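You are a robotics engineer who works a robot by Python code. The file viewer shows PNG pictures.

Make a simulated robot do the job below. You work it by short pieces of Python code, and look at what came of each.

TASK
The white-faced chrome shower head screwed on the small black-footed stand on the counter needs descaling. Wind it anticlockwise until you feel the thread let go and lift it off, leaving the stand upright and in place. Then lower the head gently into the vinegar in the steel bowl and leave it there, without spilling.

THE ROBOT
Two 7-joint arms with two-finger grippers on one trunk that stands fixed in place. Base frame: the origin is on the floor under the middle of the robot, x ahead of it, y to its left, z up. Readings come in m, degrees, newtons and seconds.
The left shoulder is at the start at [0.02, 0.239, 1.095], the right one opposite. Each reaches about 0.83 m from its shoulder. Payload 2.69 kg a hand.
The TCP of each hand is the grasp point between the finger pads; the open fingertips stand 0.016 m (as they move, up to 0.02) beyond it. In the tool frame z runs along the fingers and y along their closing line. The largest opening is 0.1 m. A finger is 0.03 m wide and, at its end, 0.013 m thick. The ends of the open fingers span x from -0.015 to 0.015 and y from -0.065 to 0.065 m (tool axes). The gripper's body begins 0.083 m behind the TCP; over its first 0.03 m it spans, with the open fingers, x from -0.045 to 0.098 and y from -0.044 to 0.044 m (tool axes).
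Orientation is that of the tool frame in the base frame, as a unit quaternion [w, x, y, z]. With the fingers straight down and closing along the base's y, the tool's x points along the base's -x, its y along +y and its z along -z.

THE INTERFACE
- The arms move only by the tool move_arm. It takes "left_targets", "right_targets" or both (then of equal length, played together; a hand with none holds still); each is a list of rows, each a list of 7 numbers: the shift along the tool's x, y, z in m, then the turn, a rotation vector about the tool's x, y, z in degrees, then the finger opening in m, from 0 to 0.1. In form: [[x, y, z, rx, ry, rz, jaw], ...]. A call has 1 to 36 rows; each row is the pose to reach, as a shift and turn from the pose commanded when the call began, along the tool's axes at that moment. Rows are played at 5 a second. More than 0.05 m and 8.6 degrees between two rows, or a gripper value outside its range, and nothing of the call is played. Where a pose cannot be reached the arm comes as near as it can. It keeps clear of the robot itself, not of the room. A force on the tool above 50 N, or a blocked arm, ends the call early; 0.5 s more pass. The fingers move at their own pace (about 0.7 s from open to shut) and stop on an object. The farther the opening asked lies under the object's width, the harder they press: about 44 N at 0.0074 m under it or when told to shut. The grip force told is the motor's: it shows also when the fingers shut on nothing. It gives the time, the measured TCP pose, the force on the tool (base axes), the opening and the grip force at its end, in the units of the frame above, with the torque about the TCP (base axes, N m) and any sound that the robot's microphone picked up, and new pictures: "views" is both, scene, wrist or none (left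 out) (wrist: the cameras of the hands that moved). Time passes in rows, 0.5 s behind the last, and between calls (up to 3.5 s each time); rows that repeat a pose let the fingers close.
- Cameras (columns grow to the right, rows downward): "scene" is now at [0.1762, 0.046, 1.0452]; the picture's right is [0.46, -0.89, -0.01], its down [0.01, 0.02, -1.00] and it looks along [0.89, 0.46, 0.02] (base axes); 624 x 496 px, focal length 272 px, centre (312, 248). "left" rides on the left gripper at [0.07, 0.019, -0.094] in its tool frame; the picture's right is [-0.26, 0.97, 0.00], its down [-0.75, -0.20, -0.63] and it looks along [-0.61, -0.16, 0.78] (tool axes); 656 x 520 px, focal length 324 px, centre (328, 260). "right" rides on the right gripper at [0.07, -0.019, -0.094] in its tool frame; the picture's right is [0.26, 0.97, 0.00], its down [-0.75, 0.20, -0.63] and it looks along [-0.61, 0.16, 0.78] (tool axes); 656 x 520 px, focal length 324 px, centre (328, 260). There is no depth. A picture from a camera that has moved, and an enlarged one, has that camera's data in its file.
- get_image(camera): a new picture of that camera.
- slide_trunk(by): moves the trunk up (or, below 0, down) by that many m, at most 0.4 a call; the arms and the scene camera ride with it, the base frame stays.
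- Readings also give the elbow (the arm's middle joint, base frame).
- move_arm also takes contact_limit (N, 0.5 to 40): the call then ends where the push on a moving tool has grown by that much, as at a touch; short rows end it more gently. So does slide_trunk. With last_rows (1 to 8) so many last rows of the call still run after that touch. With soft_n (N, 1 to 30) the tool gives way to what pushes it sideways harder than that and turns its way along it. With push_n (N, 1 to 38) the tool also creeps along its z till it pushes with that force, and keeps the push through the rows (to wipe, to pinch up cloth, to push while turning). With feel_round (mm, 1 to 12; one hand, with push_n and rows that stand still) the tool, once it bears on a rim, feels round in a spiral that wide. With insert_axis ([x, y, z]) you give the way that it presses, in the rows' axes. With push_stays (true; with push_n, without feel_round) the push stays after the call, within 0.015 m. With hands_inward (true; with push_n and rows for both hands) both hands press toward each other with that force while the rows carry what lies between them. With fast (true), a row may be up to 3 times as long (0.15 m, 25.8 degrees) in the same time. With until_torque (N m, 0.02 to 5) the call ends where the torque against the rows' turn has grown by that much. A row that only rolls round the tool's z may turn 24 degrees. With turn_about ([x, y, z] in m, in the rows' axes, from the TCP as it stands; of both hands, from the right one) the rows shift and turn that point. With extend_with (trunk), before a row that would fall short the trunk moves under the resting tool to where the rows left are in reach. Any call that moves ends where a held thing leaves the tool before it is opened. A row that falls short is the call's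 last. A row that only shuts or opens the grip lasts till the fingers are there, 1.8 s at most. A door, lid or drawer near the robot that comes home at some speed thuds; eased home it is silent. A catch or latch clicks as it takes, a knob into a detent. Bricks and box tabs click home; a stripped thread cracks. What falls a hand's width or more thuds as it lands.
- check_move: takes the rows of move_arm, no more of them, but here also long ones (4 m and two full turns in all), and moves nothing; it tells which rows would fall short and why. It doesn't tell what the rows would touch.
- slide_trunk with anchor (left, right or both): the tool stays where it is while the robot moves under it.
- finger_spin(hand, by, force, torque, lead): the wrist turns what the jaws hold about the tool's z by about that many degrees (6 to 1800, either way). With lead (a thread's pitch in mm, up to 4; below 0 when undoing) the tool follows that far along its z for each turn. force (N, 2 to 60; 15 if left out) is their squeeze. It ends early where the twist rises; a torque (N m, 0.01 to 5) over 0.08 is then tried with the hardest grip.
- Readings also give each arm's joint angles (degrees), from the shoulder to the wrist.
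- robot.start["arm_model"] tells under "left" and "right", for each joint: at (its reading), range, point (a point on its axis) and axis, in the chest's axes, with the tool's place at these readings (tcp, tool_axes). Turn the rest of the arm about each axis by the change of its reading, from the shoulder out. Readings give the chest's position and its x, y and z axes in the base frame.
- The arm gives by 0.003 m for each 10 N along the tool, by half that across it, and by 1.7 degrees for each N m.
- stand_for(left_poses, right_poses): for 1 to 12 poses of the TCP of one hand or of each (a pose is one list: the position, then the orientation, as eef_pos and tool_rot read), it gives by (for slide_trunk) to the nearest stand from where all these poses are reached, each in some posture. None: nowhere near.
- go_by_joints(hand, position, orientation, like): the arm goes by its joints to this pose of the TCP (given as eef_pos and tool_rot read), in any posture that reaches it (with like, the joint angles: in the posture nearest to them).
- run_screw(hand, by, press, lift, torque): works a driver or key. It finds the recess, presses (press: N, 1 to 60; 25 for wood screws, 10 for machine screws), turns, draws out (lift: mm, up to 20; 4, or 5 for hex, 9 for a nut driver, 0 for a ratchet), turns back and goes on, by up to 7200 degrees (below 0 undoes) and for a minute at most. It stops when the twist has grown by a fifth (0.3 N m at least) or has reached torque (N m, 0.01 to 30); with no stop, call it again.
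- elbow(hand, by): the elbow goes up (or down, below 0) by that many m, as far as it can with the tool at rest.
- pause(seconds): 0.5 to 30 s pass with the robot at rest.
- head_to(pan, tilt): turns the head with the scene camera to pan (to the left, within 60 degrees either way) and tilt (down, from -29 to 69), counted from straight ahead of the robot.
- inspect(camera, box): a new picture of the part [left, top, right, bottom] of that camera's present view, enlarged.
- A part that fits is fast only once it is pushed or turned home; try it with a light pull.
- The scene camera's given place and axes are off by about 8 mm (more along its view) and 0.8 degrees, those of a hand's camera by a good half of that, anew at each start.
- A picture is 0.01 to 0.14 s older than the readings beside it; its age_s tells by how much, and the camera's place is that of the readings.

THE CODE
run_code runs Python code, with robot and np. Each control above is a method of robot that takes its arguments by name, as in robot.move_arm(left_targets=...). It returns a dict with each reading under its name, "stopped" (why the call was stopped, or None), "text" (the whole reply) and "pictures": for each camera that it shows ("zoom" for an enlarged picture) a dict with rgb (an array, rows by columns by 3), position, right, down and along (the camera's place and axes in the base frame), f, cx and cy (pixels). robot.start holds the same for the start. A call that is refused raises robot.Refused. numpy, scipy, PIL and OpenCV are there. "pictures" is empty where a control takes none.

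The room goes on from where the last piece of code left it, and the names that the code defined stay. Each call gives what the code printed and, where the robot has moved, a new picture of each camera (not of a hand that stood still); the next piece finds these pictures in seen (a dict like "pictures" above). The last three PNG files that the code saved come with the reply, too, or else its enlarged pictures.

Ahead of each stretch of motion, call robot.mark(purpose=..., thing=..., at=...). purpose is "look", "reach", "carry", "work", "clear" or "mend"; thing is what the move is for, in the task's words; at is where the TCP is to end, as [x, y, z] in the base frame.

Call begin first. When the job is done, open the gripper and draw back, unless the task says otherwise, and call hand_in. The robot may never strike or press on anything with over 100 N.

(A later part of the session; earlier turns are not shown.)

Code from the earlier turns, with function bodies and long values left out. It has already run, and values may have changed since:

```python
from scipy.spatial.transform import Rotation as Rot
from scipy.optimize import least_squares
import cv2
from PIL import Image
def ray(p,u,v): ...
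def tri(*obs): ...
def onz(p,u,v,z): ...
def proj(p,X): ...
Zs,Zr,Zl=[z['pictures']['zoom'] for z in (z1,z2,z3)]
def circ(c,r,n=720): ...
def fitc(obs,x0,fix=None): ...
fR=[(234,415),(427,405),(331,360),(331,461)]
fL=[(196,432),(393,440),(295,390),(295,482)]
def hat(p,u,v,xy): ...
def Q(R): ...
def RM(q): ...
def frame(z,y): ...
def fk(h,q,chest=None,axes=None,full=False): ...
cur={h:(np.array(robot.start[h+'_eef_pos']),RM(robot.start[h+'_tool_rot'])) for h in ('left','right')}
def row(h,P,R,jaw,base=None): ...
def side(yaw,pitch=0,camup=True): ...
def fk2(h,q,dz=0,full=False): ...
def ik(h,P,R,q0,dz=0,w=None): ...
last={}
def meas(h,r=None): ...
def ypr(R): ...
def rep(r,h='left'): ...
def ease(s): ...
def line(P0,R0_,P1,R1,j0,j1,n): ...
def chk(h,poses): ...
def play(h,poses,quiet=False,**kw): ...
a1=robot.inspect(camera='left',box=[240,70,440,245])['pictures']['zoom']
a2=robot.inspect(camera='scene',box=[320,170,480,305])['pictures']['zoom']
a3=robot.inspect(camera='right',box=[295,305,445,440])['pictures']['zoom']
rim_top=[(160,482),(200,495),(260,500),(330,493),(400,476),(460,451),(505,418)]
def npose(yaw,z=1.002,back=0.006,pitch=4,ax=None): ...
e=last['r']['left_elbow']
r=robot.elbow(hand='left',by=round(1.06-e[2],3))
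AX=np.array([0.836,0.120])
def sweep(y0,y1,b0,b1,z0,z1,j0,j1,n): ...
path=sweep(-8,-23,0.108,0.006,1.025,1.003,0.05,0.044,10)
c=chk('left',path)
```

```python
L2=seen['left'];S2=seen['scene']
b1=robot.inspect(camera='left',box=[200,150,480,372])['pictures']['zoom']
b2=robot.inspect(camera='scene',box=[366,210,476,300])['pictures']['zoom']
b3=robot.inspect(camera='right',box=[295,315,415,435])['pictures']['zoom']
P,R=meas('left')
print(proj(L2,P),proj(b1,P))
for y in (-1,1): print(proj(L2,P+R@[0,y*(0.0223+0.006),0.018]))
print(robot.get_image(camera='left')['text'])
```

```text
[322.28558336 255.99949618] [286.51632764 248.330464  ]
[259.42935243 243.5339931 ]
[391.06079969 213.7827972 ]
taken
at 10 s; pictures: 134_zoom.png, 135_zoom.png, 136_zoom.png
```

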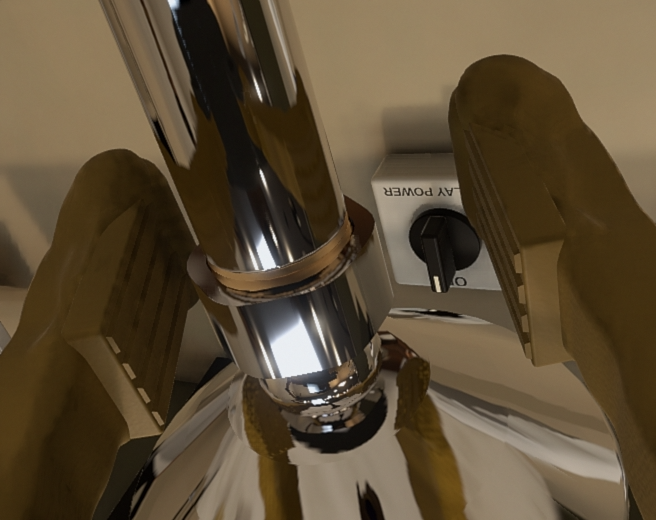

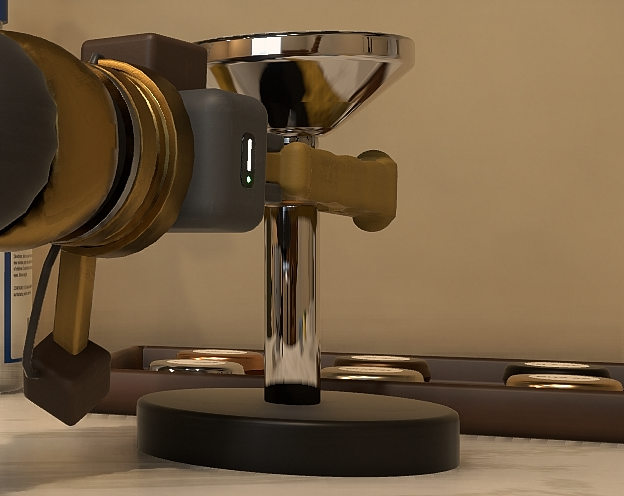

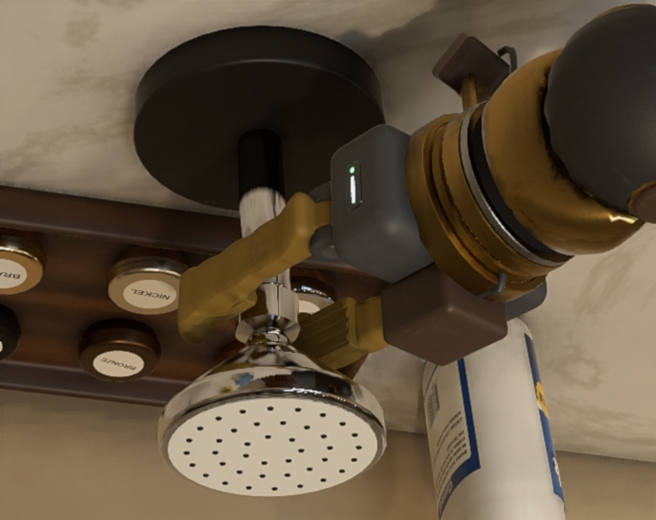

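```python
def adj(p,e):
    B=np.stack([p['right'],p['down'],p['along']],1);B2=B@Rot.from_rotvec(e[3:]).as_matrix()
    q=dict(p);q['position']=np.array(p['position'])+B@e[:3];q['right'],q['down'],q['along']=B2.T;return q
def rc(p,pts,c,r):
    C=proj(p,circ(c,r,1500));out=[]
    for q in pts:
        d=np.linalg.norm(C-q,axis=1);i=min(max(d.argmin(),1),len(C)-2);t=C[i+1]-C[i-1];t/=np.linalg.norm(t);w=q-C[i];out.append(t[0]*w[1]-t[1]*w[0])
    return out
def rcyl(p,pts,xy,r):
    out=[]
    for u,v in pts:
        o,d=ray(p,u,v);n=np.array([-d[1],d[0]]);n/=np.linalg.norm(n);w=np.array(xy)-o[:2]
        out.append((abs(w@n)-r)/np.linalg.norm(w)*p['f'])
    return out
P2,R2=meas('left')
def res(x):
    eL,eR,eS=x[:6],x[6:12],x[12:18];xy=x[18:20];zt,rh,rw,zf,rf,rp,zp,wp,yp=x[20:29]
    l=lambda p:adj(p,eL);rr=lambda p:adj(p,eR);s=lambda p:adj(p,eS)
    o=[]
    o+=rc(l(Zl),fL,[*xy,zt+0.0005],rw)+rc(rr(Zr),fR,[*xy,zt+0.0005],rw)
    o+=rc(l(a1),rim_top,[*xy,zt],rh)
    o+=rc(l(L2),[(270,432),(310,468),(360,478),(410,467),(450,430),(468,372)],[*xy,zt-0.002],rh)
    o+=rcyl(l(Zl),[(189,425),(403,430)],xy,rh)+rcyl(rr(Zr),[(225,408),(436,398)],xy,rh)+rcyl(s(Zs),[(205,80),(401,80)],xy,rh)
    o+=rc(l(Zl),[(203,133),(440,140),(320,68),(350,206)],[*xy,zf],rf)+rc(rr(Zr),[(202,143),(437,140),(320,67),(290,216)],[*xy,zf],rf)
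    o+=rcyl(s(Zs),[(173,380),(438,400)],xy,rf)
    o+=rcyl(l(b1),[(100,0),(200,243),(287,0),(346,208)],xy,rp)+rcyl(l(a1),[(174,0),(195,77),(296,0),(306,45)],xy,rp)+rcyl(s(Zs),[(278,250),(323,250)],xy,rp)
    pb=l(b1)
    for (sx,sy),uv in (((1,-1),(108,336)),((-1,-1),(166,430)),((1,1),(512,250)),((-1,1),(526,360))):
        o+=list((proj(pb,P2+R2@[sx*wp,sy*yp,zp])-uv)/2)
    pri=np.r_[eL[:3]/0.003,eL[3:]/0.006,eR[:3]/0.003,eR[3:]/0.006,eS[:3]/0.006,eS[3:]/0.01,(yp-0.0223)/0.0005]
    return np.r_[np.array(o)/1.5,pri]
x0=np.r_[np.zeros(18),0.83,0.12,1.06,0.0455,0.042,0.91,0.061,0.0105,-0.02,0.012,0.0223]
sol=least_squares(res,x0,x_scale=0.003);print(sol.x.round(4));print(sol.fun.round(1))
eL,eR,eS=sol.x[:6],sol.x[6:12],sol.x[12:18]
xy=sol.x[18:20]
print('axis in tool',R2.T@(np.r_[xy,1.005]-P2))
print(hat(adj(a1,eL),254,75,xy),hat(adj(a1,eL),276,157,xy),hat(adj(b1,eL),281,243,xy))
```

```text
[-4.5000e-03  1.9000e-03  1.0200e-02 -3.8000e-03 -3.0000e-04  1.1500e-02
  1.0000e-03 -1.5000e-03  2.5000e-03 -1.4000e-03  7.5000e-03  3.1000e-03
  2.4000e-03  1.0000e-04  6.8000e-03 -9.0000e-04 -6.0000e-04 -1.1100e-02
  8.2280e-01  1.1900e-01  1.0654e+00  4.4700e-02  4.0900e-02  9.2220e-01
  5.9100e-02  1.0200e-02 -2.3500e-02  9.1000e-03  2.3600e-02]
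[ 0.2 -0.7  1.1  0.   0.2  0.3 -0.9 -0.2 -0.8  1.1  1.1  0.3 -1.  -1.5
  1.1  0.1  0.3 -0.3 -1.8  0.3  1.2 -0.7 -0.4  0.1  0.8 -0.5  0.2 -1.
  0.5 -1.1 -0.3  0.8 -0.4 -0.3 -1.   1.2  0.7 -1.   1.1  0.7  0.7 -0.8
  0.6 -1.  -1.4  0.1 -0.1  0.5 -0.1  0.3 -0.3 -0.6  0.3 -0.3  0.6 -1.5
  0.6  3.4 -0.6 -0.1  1.9  0.3 -0.5  0.8 -0.2  1.2  0.5  0.4  0.   1.1
 -0.1 -0.1 -1.1  2.6]
axis in tool [ 0.00117769 -0.00509027 -0.00248755]
[0.8228 0.1187 1.0044] [0.8227 0.1186 1.0186] [0.8229 0.119  1.005 ]
at 10 s; pictures: none, as the robot has not moved
```

```python
def res2(x):
    f=res(x);f[-1]=(x[28]-0.0235)/0.002;return f
s2=least_squares(res2,sol.x,x_scale=0.003);print(s2.x.round(4),(s2.fun**2).sum(),(sol.fun**2).sum())
eL,eR,eS=s2.x[:6],s2.x[6:12],s2.x[12:18];xy=s2.x[18:20]
print('axis in tool',R2.T@(np.r_[xy,1.005]-P2), 'sd',np.sqrt(np.diag(np.linalg.inv(s2.jac.T@s2.jac)))[18:21])
print(hat(adj(a1,eL),254,75,xy),hat(adj(a1,eL),276,157,xy),hat(adj(b1,eL),281,243,xy))
for back in (0.003,0.008):
  for sg in (1,-1):
    ps=[(*npose(-8+sg*i,back=back,ax=xy),0.04) for i in range(1,36)]
    print(back,sg,chk('left',ps)[:250])
```

```text
[-4.9000e-03 -1.6000e-03  7.5000e-03 -3.0000e-04  1.5000e-03  8.5000e-03
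  1.3000e-03 -3.1000e-03  2.6000e-03  2.1000e-03  7.8000e-03  2.6000e-03
  1.6000e-03  1.0000e-04  5.7000e-03 -1.5000e-03 -1.2000e-03 -1.0800e-02
  8.2340e-01  1.1980e-01  1.0607e+00  4.4800e-02  4.1100e-02  9.1610e-01
  5.9400e-02  1.0300e-02 -1.8600e-02  9.7000e-03  2.5400e-02] 46.45687054999473 62.352780555089005
axis in tool [ 0.00116488 -0.00408465 -0.00232685] sd [0.00107234 0.00060309 0.00166071]
[0.8233 0.1196 0.9995] [0.8233 0.1196 1.0137] [0.8235 0.1199 1.0005]
0.003 1 left hand would fall short: row 26, 27, 28, 29, 30, 31, 32, 33, 34, 35 (row 26: the arm is stretched; short by 0.003 m and 2.0 degrees; no clear posture reaches the last pose from here; with extend_with the robot looks for a place from which the rows
0.003 -1 left hand would fall short: row 27, 28, 29, 30, 31, 32, 33, 34, 35 (row 27: the arm is stretched; short by 0.003 m and 2.0 degrees; no clear posture reaches the last pose from here; with extend_with the robot looks for a place from which the rows are
0.008 1 left hand would fall short: row 28, 29, 30, 31, 32, 33, 34, 35 (row 28: the arm is stretched; short by 0.003 m and 2.0 degrees; no clear posture reaches the last pose from here; with extend_with the robot looks for a place from which the rows are in 
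0.008 -1 left hand would fall short: row 28, 29, 30, 31, 32, 33, 34, 35 (row 28: the arm is stretched; short by 0.003 m and 2.0 degrees; no clear posture reaches the last pose from here; with extend_with the robot looks for a place from which the rows are in
at 10 s; pictures: scene
```

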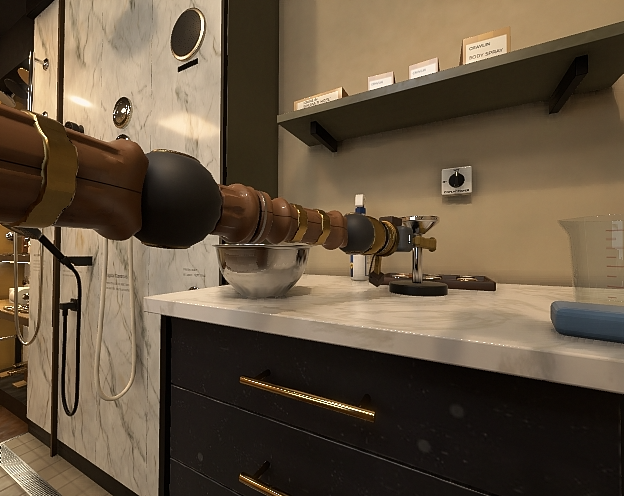

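```python
AX=np.array([0.8245,0.1197]);AX0=AX.copy();ZN=1.004;BK=0.004
robot.mark(purpose='reach',thing='shower head',at=[float(v) for v in npose(-29,ZN,BK)[0]])
path=line(*cur['left'],*npose(-29,ZN,BK),0.044,0.036,4)
r=play('left',path);print(cur['left'][0])
if np.linalg.norm(r['left_wrist_force'])<2:
    r=play('left',[(*cur['left'],0.030),(*cur['left'],0.021),(*cur['left'],0.021)])
c1=robot.inspect(camera='left',box=[200,150,480,372])['pictures']['zoom']
c2=robot.inspect(camera='scene',box=[366,210,476,300])['pictures']['zoom']
c3=robot.inspect(camera='right',box=[295,315,415,435])['pictures']['zoom']
```

```text
t 11.2 stop None P [0.8196 0.123  1.0061] ypr [-29.52   4.2   -0.27] F [0.0, 0.3, 0.8] M [-0.01, 0.01, -0.01] w 0.0351 ff 0.0 q [93.3, 17.1, 79.3, 39.3, 12.5, -7.8, -93.7] chest [0.016, -0.0009, 1.0344]
   > left joints allow a turn about the tool's z of: [100.0, -280.0]
[0.82101004 0.12163451 1.00427903]
t 13.2 stop None P [0.8196 0.1221 1.0056] ypr [-29.26   4.51   0.25] F [0.5, -2.7, -5.6] M [0.03, 0.01, -0.02] w 0.0235 ff 12.0 q [93.3, 17.2, 79.0, 39.7, 12.3, -7.5, -93.8] chest [0.0192, -0.0002, 1.0337]
   > left joints allow a turn about the tool's z of: [100.0, -280.0]
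at 13 s; pictures: scene, left, 145_zoom.png, 146_zoom.png, 147_zoom.png
```

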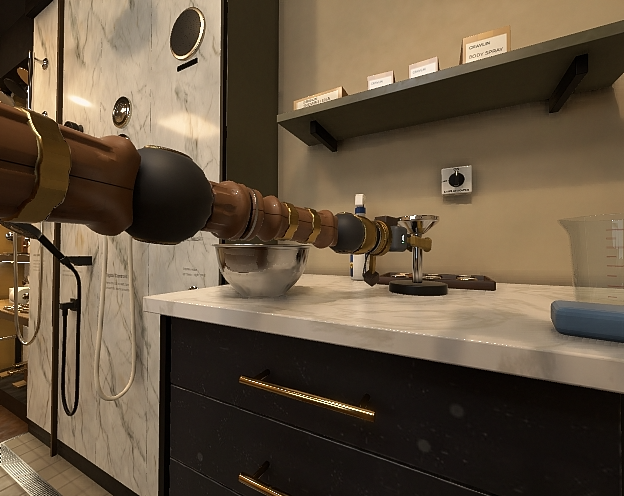

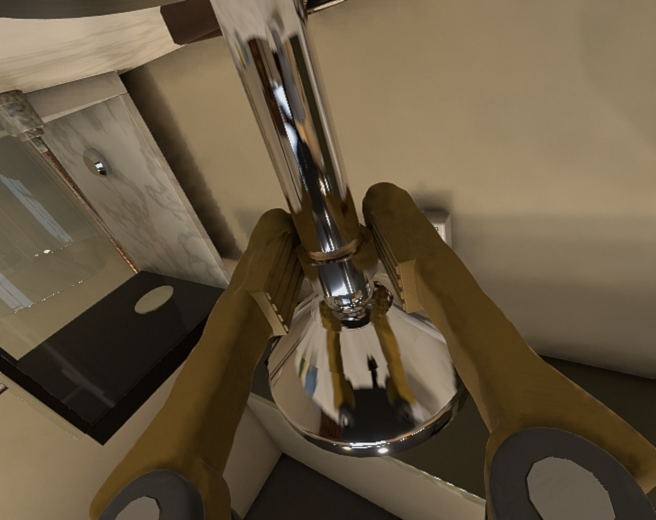

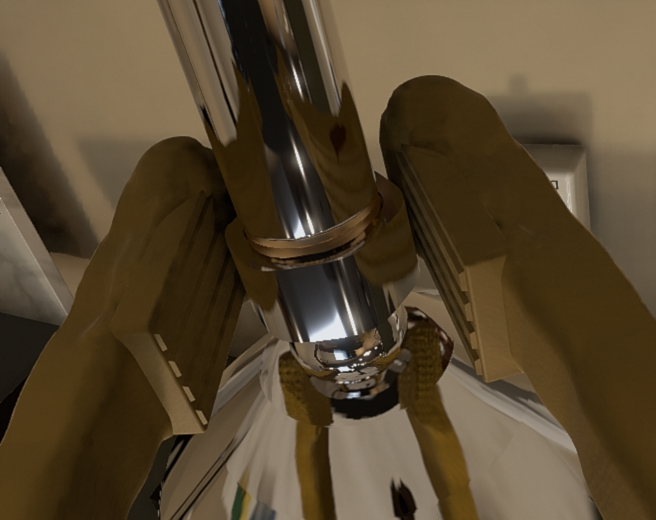

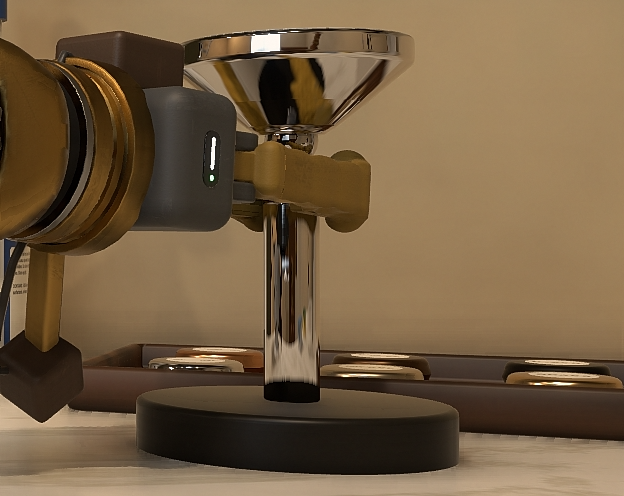

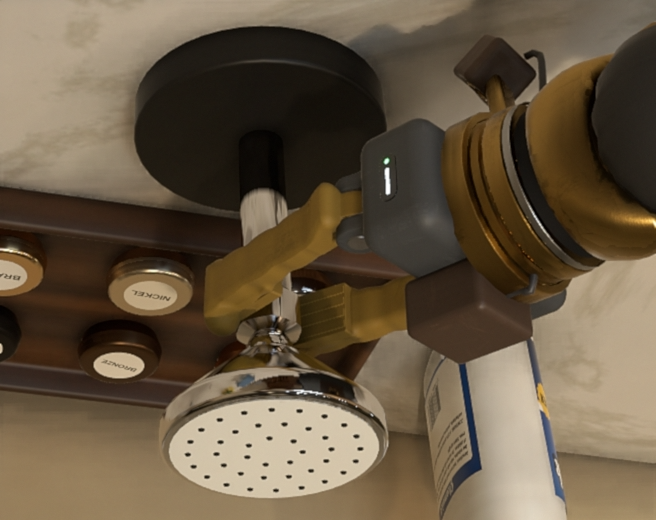

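```python
def avg(cam,box,n=6):
    ps=[robot.inspect(camera=cam,box=box)['pictures']['zoom'] for _ in range(n)]
    p=dict(ps[0]);p['rgb']=np.mean([q['rgb'].astype(float) for q in ps],0);return p
def enh(im,lo,hi): return np.clip((im-lo)/(hi-lo)*255,0,255).astype(np.uint8)
fR0=avg('right',[305,317,371,369]);fS0=avg('scene',[385,252,451,304]);fL0=avg('left',[285,200,385,280])
Image.fromarray(enh(fR0['rgb'],10,50)).save('f1.png');Image.fromarray(enh(fS0['rgb'],5,80)).save('f2.png');Image.fromarray(enh(fL0['rgb'],5,160)).save('f3.png')
```

```text
at 13 s; pictures: f1.png, f2.png, f3.png
```

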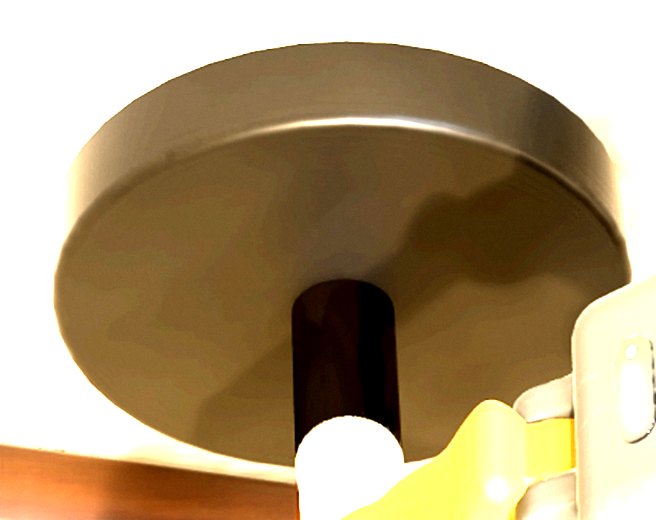

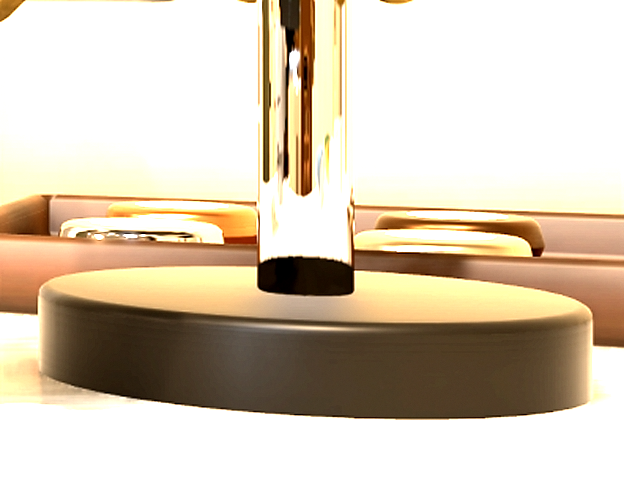

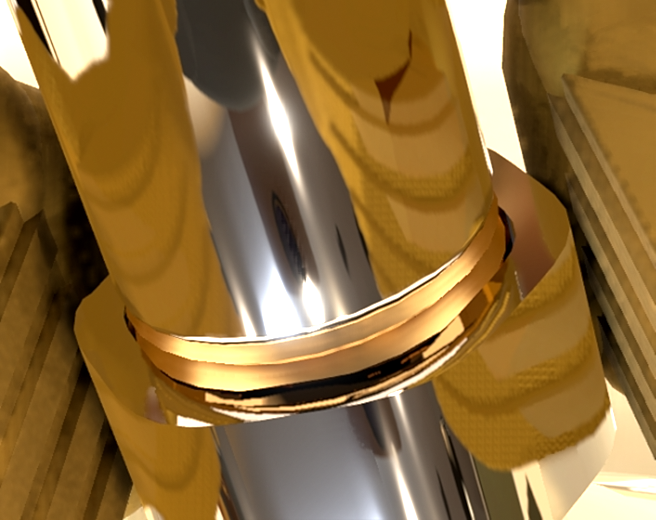

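```python
robot.mark(purpose='work',thing='shower head',at=[float(v) for v in npose(13,ZN,BK)[0]])
r=play('left',[(*npose(-29,ZN-0.001,BK),0.017),(*npose(-29,ZN-0.0025,BK),0.017)])
r=play('left',sweep(-29,-14,BK,BK,ZN-0.0025,ZN-0.0025,0.017,0.017,7),until_torque=0.9)
fR1=avg('right',[305,317,371,369]);fL1=avg('left',[285,200,385,280]);hR1=avg('right',[305,385,379,440],1)
Image.fromarray(enh(fR1['rgb'],10,50)).save('f1.png');Image.fromarray(enh(hR1['rgb'],0,255)).save('f2.png');Image.fromarray(enh(fL1['rgb'],5,160)).save('f3.png')
```

```text
t 13.8 stop None P [0.8196 0.1222 1.0056] ypr [-29.6    4.43   0.26] F [0.6, -3.4, -1.1] M [0.22, 0.04, 0.02] w 0.0235 ff 38.0 q [93.2, 17.1, 79.2, 39.4, 12.3, -7.8, -94.0] chest [0.019, -0.0003, 1.0338]
   > left joints allow a turn about the tool's z of: [100.0, -290.0]
t 15.5 stop None P [0.8191 0.1222 1.0055] ypr [-14.38   3.97   0.4 ] F [4.5, -0.4, -1.2] M [0.36, -0.11, -0.18] w 0.0232 ff 36.5 q [89.1, 17.7, 91.1, 50.4, 8.7, 18.7, -100.1] chest [0.0191, -0.0, 1.0339]
   > left joints allow a turn about the tool's z of: [220.0, -340.0]
at 16 s; pictures: scene, left, f1.png, f2.png, f3.png
```

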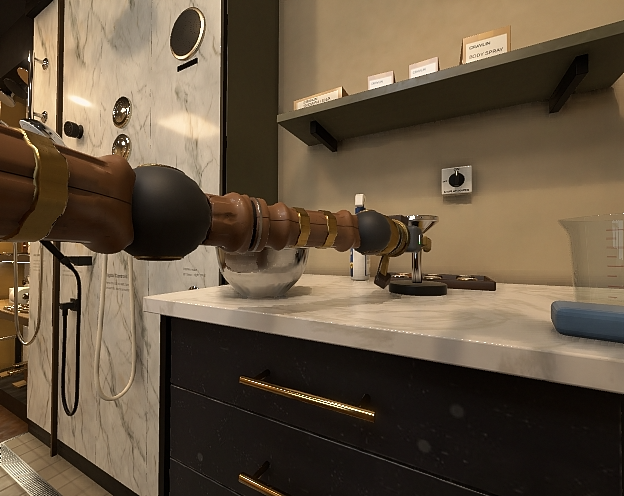

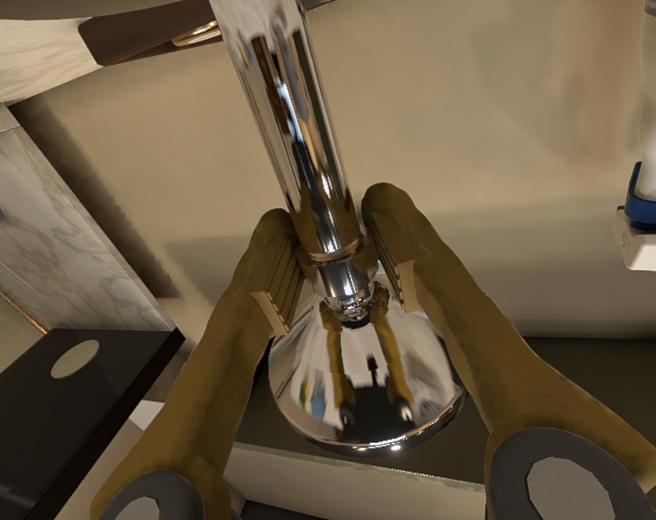

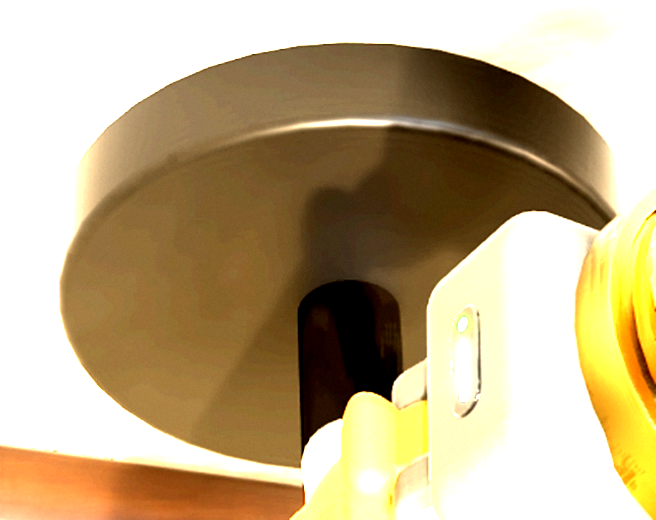

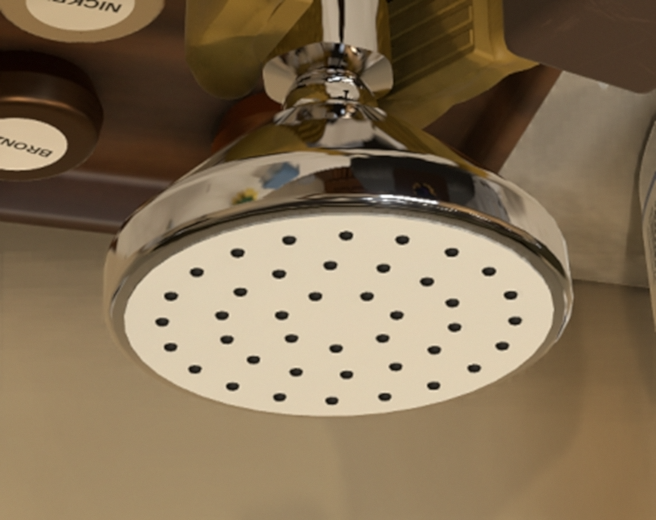

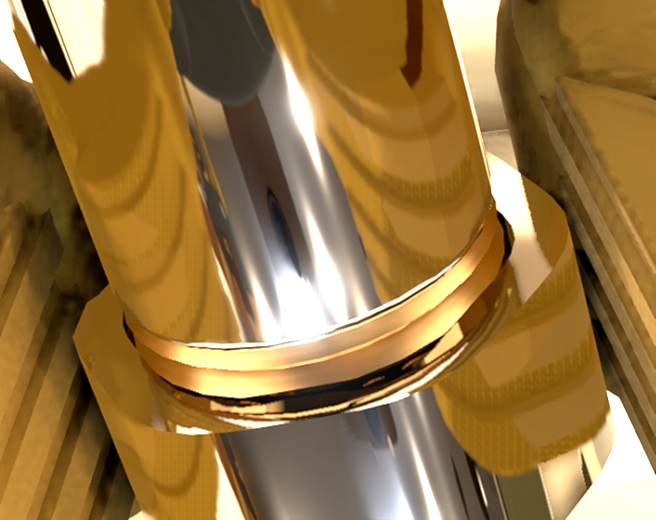

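```python
def hp(im,s1=2,s2=18,g=28):
    a=np.clip(im.mean(2),0,55).astype(np.float32);return np.clip(128+g*(cv2.GaussianBlur(a,(0,0),s1)-cv2.GaussianBlur(a,(0,0),s2)),0,255).astype(np.uint8)
Image.fromarray(np.hstack([hp(fR0['rgb'])[20:480,30:450],hp(fR1['rgb'])[20:480,36:456]])).save('f1.png')
def nozzles(p):
    g=p['rgb'].mean(2).astype(np.uint8)
    m=(g>175).astype(np.uint8);n,lab,st,ce=cv2.connectedComponentsWithStats(m);i=1+st[1:,4].argmax()
    cs,_=cv2.findContours((lab==i).astype(np.uint8),cv2.RETR_EXTERNAL,cv2.CHAIN_APPROX_NONE);full=np.zeros_like(m);cv2.drawContours(full,cs,-1,1,-1)
    n,lab,st,ce=cv2.connectedComponentsWithStats(((full==1)&(g<130)).astype(np.uint8))
    X=np.array([onz(adj(p,eR),u,v,1.062)[:2] for (u,v),a in zip(ce[1:],st[1:,4]) if a>8]);c=X.mean(0);Y=X-c
    return c,np.hypot(*Y.T),np.degrees(np.arctan2(Y[:,1],Y[:,0]))
for p in (a3,b3,c3,hR1):
    c,rr_,an=nozzles(p);print(c.round(4),len(rr_),[np.sort(an[(rr_>lo)&(rr_<hi)]).round(0) for lo,hi in ((0,0.017),(0.017,0.029))],(rr_>0.029).sum())
```

```text
[0.8228 0.1185] 41 [array([-155., -103.,  -50.,   -1.,   52.,  103.,  153.]), array([-174., -148., -122.,  -96.,  -70.,  -45.,  -20.,    6.,   32.,
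         58.,   84.,  109.,  135.,  160.])] 20
[0.8231 0.1185] 41 [array([-155., -103.,  -51.,   -1.,   51.,  102.,  154.]), array([-174., -148., -122.,  -96.,  -70.,  -45.,  -20.,    6.,   32.,
         59.,   84.,  109.,  135.,  160.])] 20
[0.8207 0.1195] 41 [array([-154., -102.,  -52.,   -0.,   52.,  103.,  154.]), array([-174., -148., -122.,  -96.,  -71.,  -45.,  -20.,    6.,   32.,
         58.,   84.,  110.,  135.,  160.])] 20
[0.8206 0.1209] 41 [array([-140.,  -88.,  -38.,   14.,   66.,  117.,  168.]), array([-159., -133., -107.,  -82.,  -56.,  -31.,   -5.,   21.,   47.,
         73.,   98.,  124.,  149.,  175.])] 20
at 16 s; pictures: f1.png
```

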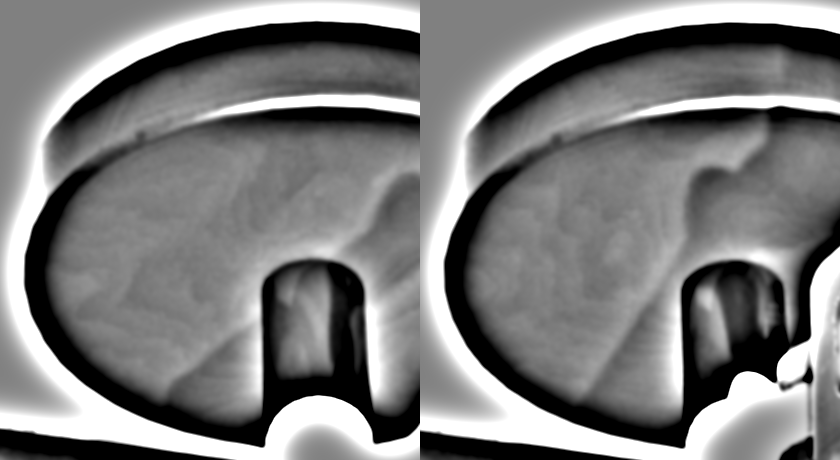

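```python
TILT=np.array([0.5,0,0])
def npose(yaw,z=1.002,back=0.006,pitch=4,ax=None):
    R=Rot.from_rotvec(TILT,degrees=True).as_matrix()@side(yaw,pitch,False);a=AX if ax is None else ax
    return np.array([a[0],a[1],z])-back*R[:,2],R
r=play('left',sweep(-14,14,BK,BK,ZN-0.003,ZN-0.004,0.017,0.017,7),until_torque=0.9)
fR2=avg('right',[305,317,371,369]);fL2=avg('left',[285,200,385,280]);hR2=avg('right',[305,385,379,440],1);fS2=avg('scene',[385,252,451,304])
c,rr_,an=nozzles(hR2);print(c.round(4),np.sort(an[rr_<0.017]).round(0))
Image.fromarray(enh(fR2['rgb'],10,50)).save('f1.png');Image.fromarray(np.vstack([hp(fS0['rgb'])[250:440],hp(fS2['rgb'])[250:440]])).save('f2.png');Image.fromarray(enh(fL2['rgb'],5,160)).save('f3.png')
```

```text
t 18.1 stop None P [0.8201 0.1216 1.0047] ypr [14.41  4.01  0.59] F [2.7, 1.9, -0.2] M [0.01, 0.07, 0.06] w 0.0232 ff 35.7 q [89.2, 1.4, 90.8, 36.8, 2.7, 49.7, -92.8] chest [0.0187, 0.0007, 1.0344]
   > left joints allow a turn about the tool's z of: [80.0, -270.0]
[0.8183 0.1207] [-163. -111.  -60.   -9.   43.   94.  145.]
at 18 s; pictures: scene, left, f1.png, f2.png, f3.png
```

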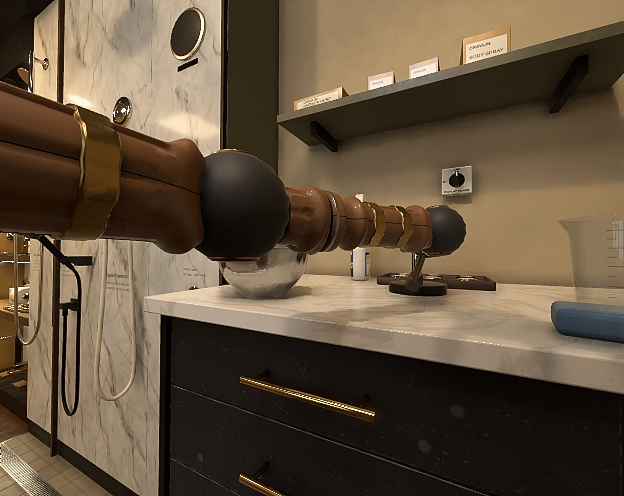

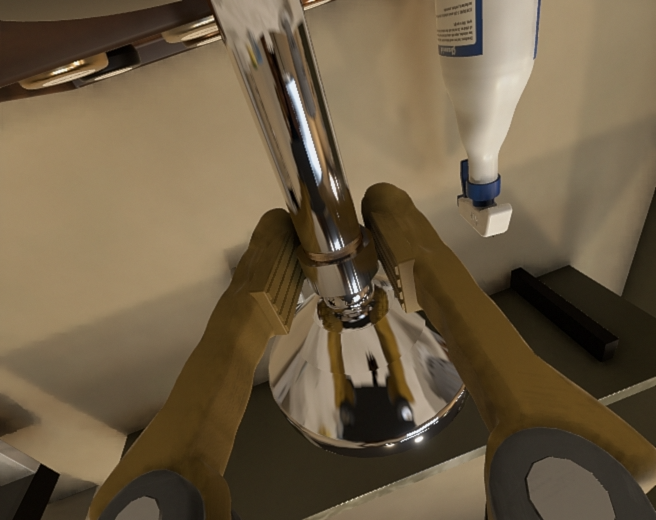

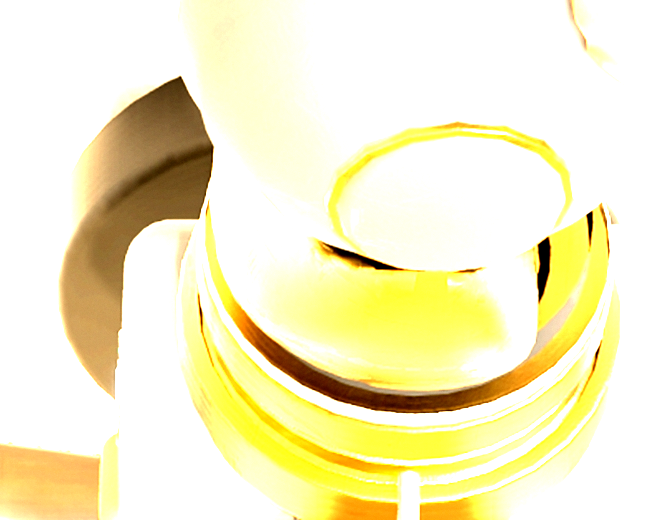

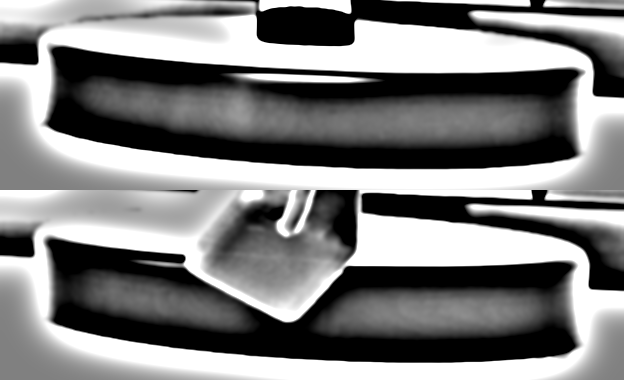

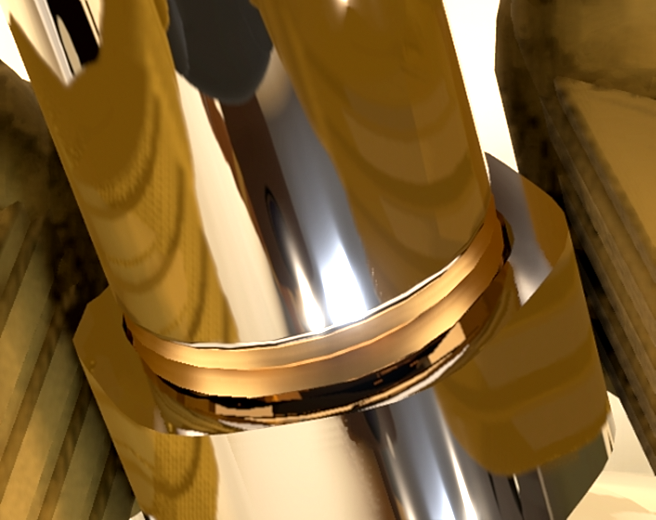

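```python
ims=[]
for p in (fL0,fL1,fL2):
    a=enh(p['rgb'],0,200)
    ims.append(np.hstack([cv2.resize(a[300:445,60:260],None,fx=3,fy=3,interpolation=cv2.INTER_CUBIC),cv2.resize(a[140:285,440:590],None,fx=3,fy=3,interpolation=cv2.INTER_CUBIC)]))
Image.fromarray(np.vstack(ims)).save('f1.png')
def edges(p):
    g=np.log(p['rgb']+8).astype(np.float32);g=cv2.GaussianBlur(g,(0,0),0.8)
    e=np.sqrt((cv2.Sobel(g,cv2.CV_32F,1,0)**2+cv2.Sobel(g,cv2.CV_32F,0,1)**2).sum(2));return np.clip(e*130,0,255).astype(np.uint8)
e1,e2=edges(fL1),edges(fL2)
Image.fromarray(cv2.resize(np.stack([e1,e2,e2],2)[130:490,50:630],None,fx=2,fy=2,interpolation=cv2.INTER_CUBIC)).save('f2.png')
```

```text
at 18 s; pictures: f1.png, f2.png
```

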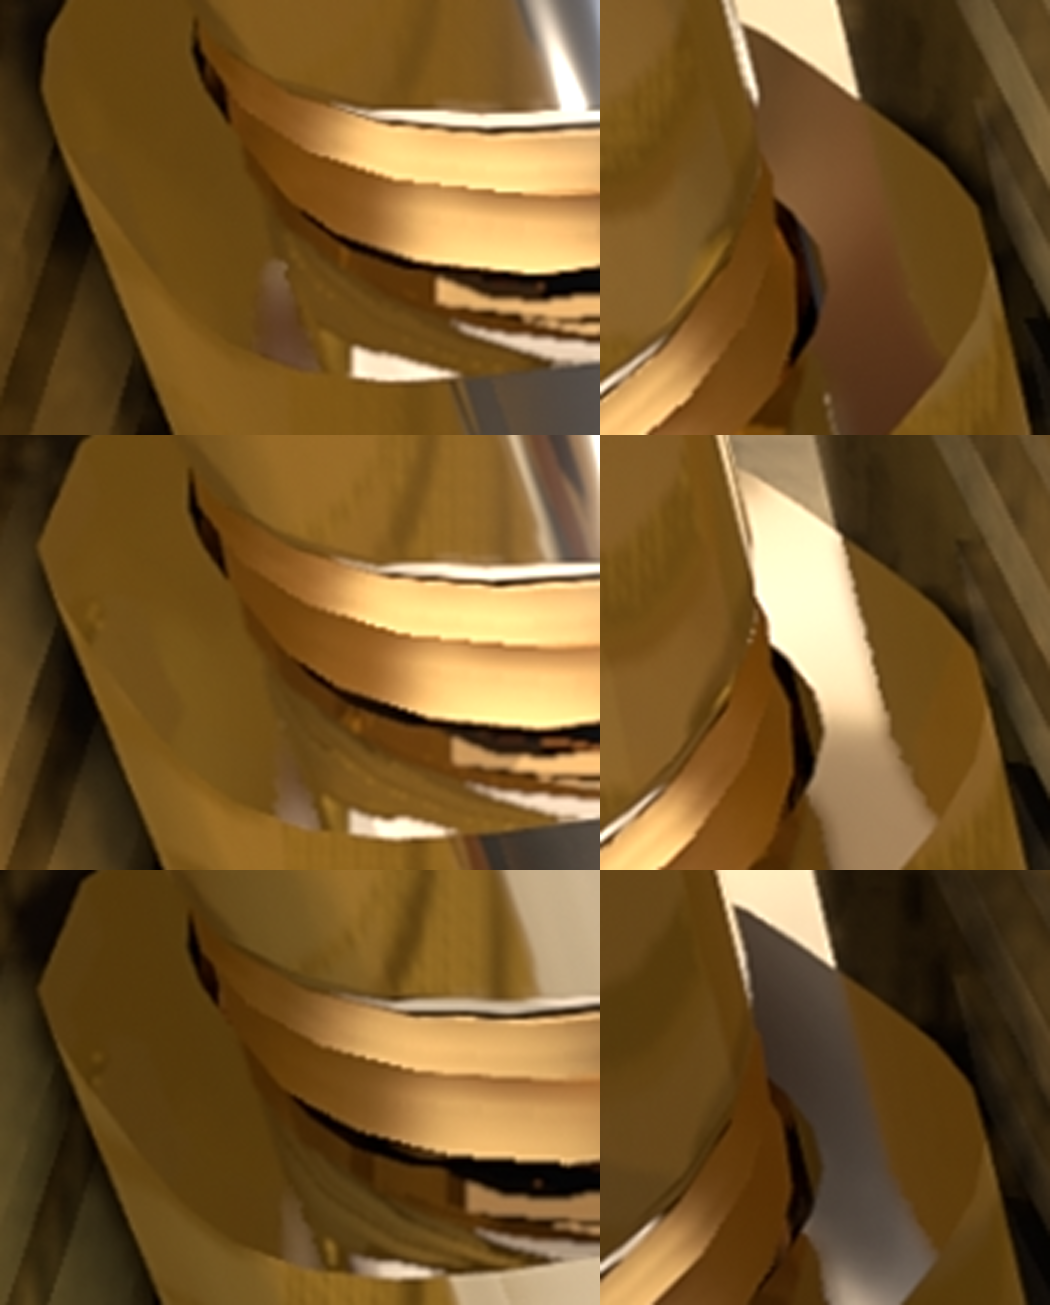

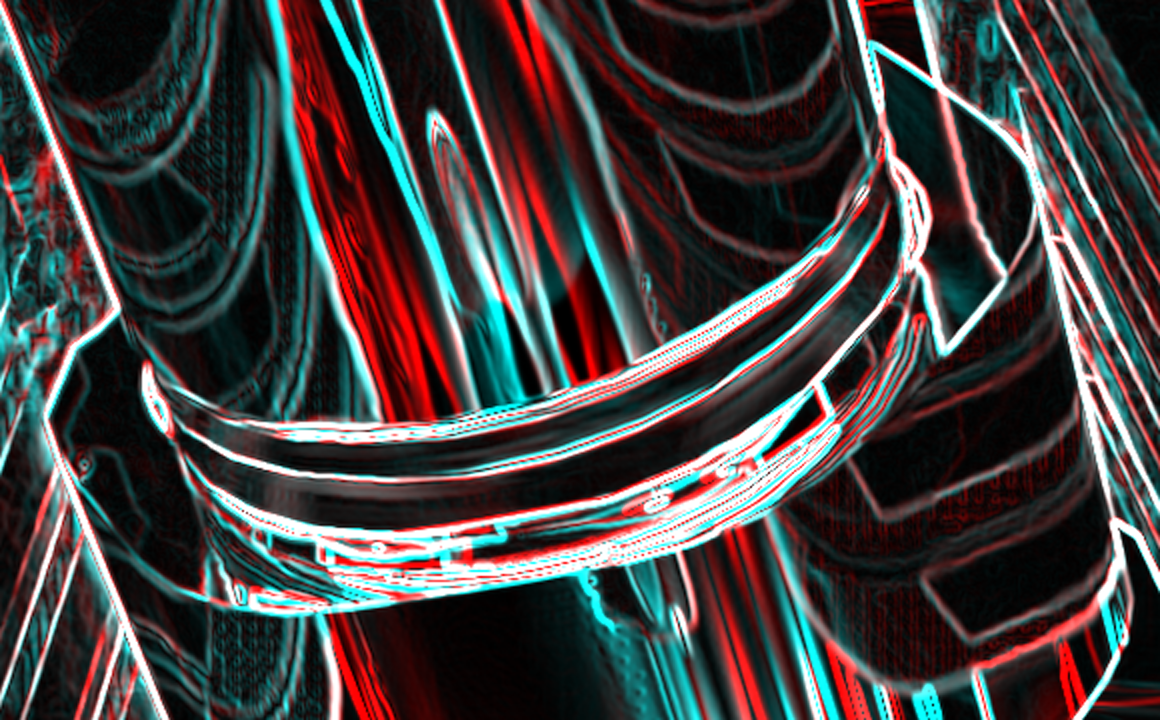

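```python
r=play('left',[(*npose(14,ZN-0.002,BK),0.017),(*npose(14,ZN-0.0005,BK),0.017)])
fL3=avg('left',[285,200,385,280],1)
```

```text
t 18.6 stop None P [0.8201 0.1215 1.0047] ypr [14.33  4.    0.67] F [-2.0, 3.0, 0.1] M [0.06, -0.04, -0.06] w 0.0232 ff 35.8 q [89.3, 1.3, 90.8, 36.4, 2.8, 49.7, -92.8] chest [0.0186, 0.001, 1.0343]
   > left joints allow a turn about the tool's z of: [80.0, -280.0]
at 19 s; pictures: scene, 205_zoom.png
```

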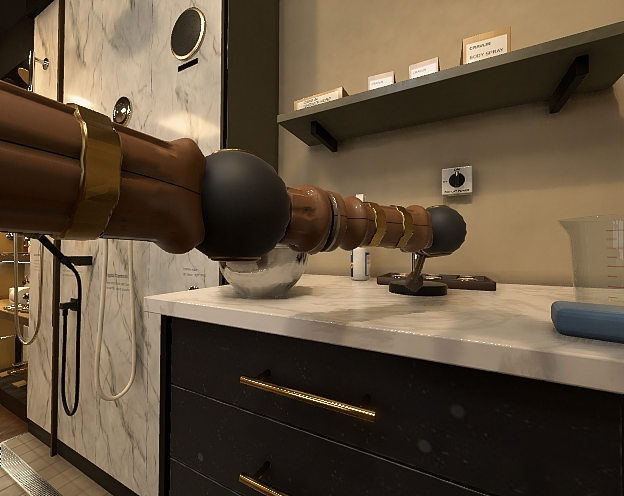

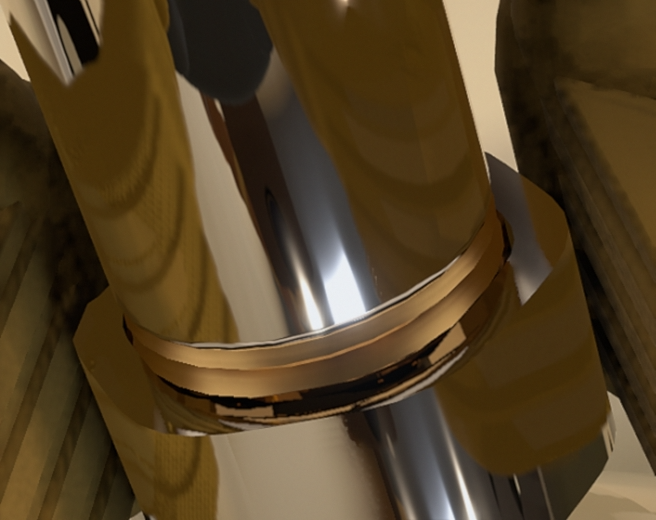

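```python
r=robot.pause(seconds=0.5);last['r']=r;rep(r);print(cur['left'][0])
```

```text
t 19.1 stop None P [0.8201 0.1215 1.0047] ypr [14.33  4.    0.67] F [-2.2, 3.5, -0.4] M [0.09, -0.11, 0.04] w 0.0232 ff 36.0 q [89.3, 1.3, 90.7, 36.5, 2.9, 49.7, -92.8] chest [0.0186, 0.0009, 1.0343]
[0.82062827 0.11873227 1.00377059]
at 19 s; pictures: scene
```

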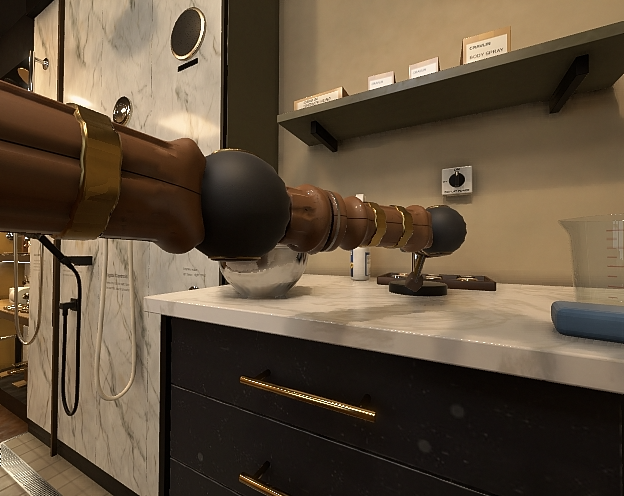

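```python
AX=np.array([0.824,0.1205]);BK=0.004;Y0,Y1=-30,15
ZN=1.003
r=play('left',[(*npose(14,ZN,BK),0.036)]+sweep(14,Y0,BK,BK,ZN,ZN,0.036,0.036,9));print(cur['left'][0])
hR=avg('right',[305,385,379,440],1);c,rr_,an=nozzles(hR);print(c.round(4),np.sort(an[rr_<0.017]).round(0))
d1=avg('left',[200,150,480,372],1);fR3=avg('right',[305,317,371,369])
Image.fromarray(np.hstack([hp(fR0['rgb'])[20:480,30:450],hp(fR3['rgb'])[20:480,36:456]])).save('f1.png');Image.fromarray(enh(d1['rgb'],0,255)).save('f2.png')
```

```text
t 21.7 stop None P [0.8182 0.1221 1.0065] ypr [-30.19   4.45   0.31] F [-0.1, -0.6, -0.4] M [-0.04, 0.01, -0.01] w 0.0356 ff 0.0 q [94.5, 17.1, 75.7, 39.5, 20.4, -8.8, -99.1] chest [0.0182, 0.0005, 1.0347]
   > left joints allow a turn about the tool's z of: [90.0, -280.0]
[0.82054434 0.12249262 1.00329643]
[0.8201 0.1218] [-163. -111.  -60.   -9.   43.   94.  145.]
at 22 s; pictures: scene, left, f1.png, f2.png
```

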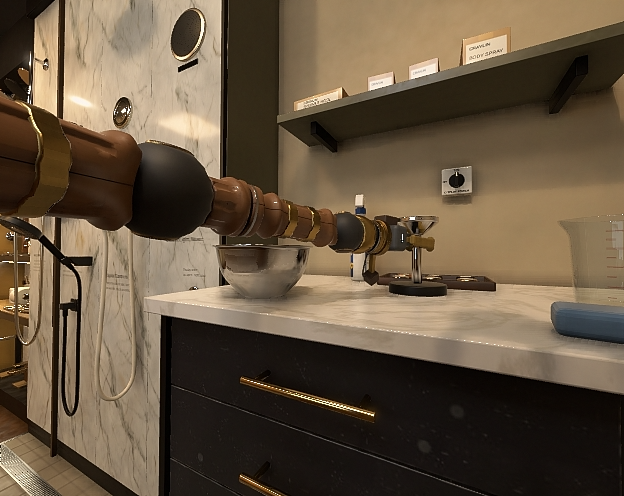

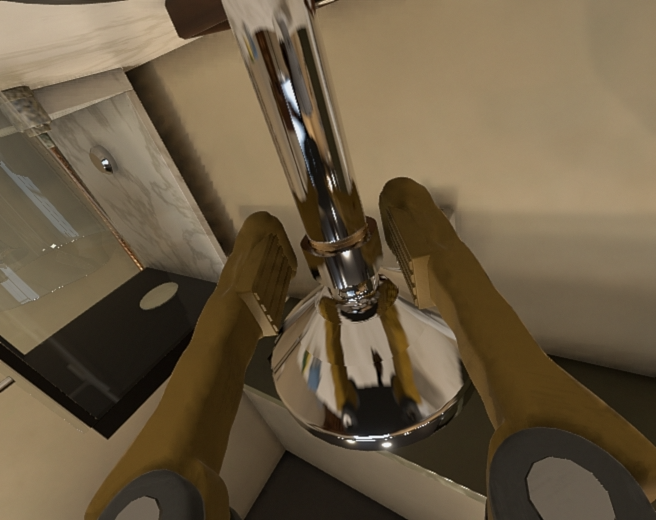

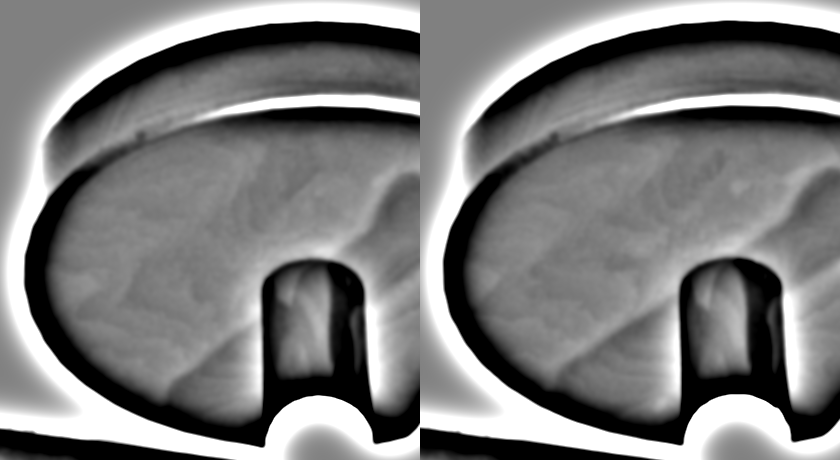

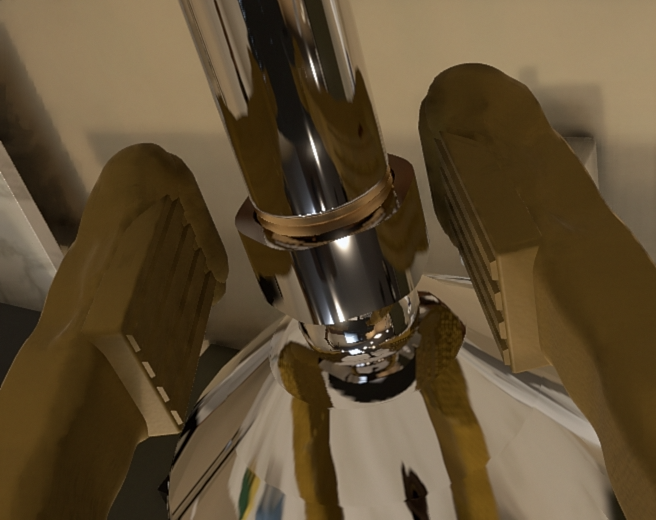

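```python
JG=0.019;JO=0.036
def wind(lift=0.005):
    ps=[(*npose(Y0,ZN,BK),JG)]
    n=9
    for i in range(1,n+1):
        s=ease(i/n);up=lift*np.clip((i-5)/4,0,1)
        ps.append((*npose(Y0+(Y1-Y0)*s,ZN+up,BK),JG))
    ps.append(ps[-1])
    return ps
def back():
    return [(*npose(Y1,ZN,BK),JG),(*npose(Y1,ZN,BK),JO)]+sweep(Y1,Y0,BK,BK,ZN,ZN,JO,JO,9)
r=play('left',wind());print(cur['left'][0])
gaps=[avg('left',[285,200,385,280],1)]
hR=avg('right',[305,385,379,440],1);c,rr_,an=nozzles(hR);print(c.round(4),np.sort(an[rr_<0.017]).round(0))
```

```text
t 24.6 stop None P [0.8213 0.1194 1.0046] ypr [15.23  4.21  0.32] F [0.7, 0.0, -13.5] M [-0.08, 0.07, -0.01] w 0.0232 ff 21.6 q [86.5, 0.0, 100.7, 35.0, -4.0, 49.9, -96.9] chest [0.0199, 0.0003, 1.0341]
   > left joints allow a turn about the tool's z of: [50.0, -270.0]
[0.82014571 0.11946485 1.00827   ]
[0.8205 0.1196] [-171. -119.  -68.  -17.   35.   86.  137.]
at 25 s; pictures: scene, left, 220_zoom.png, 221_zoom.png
```

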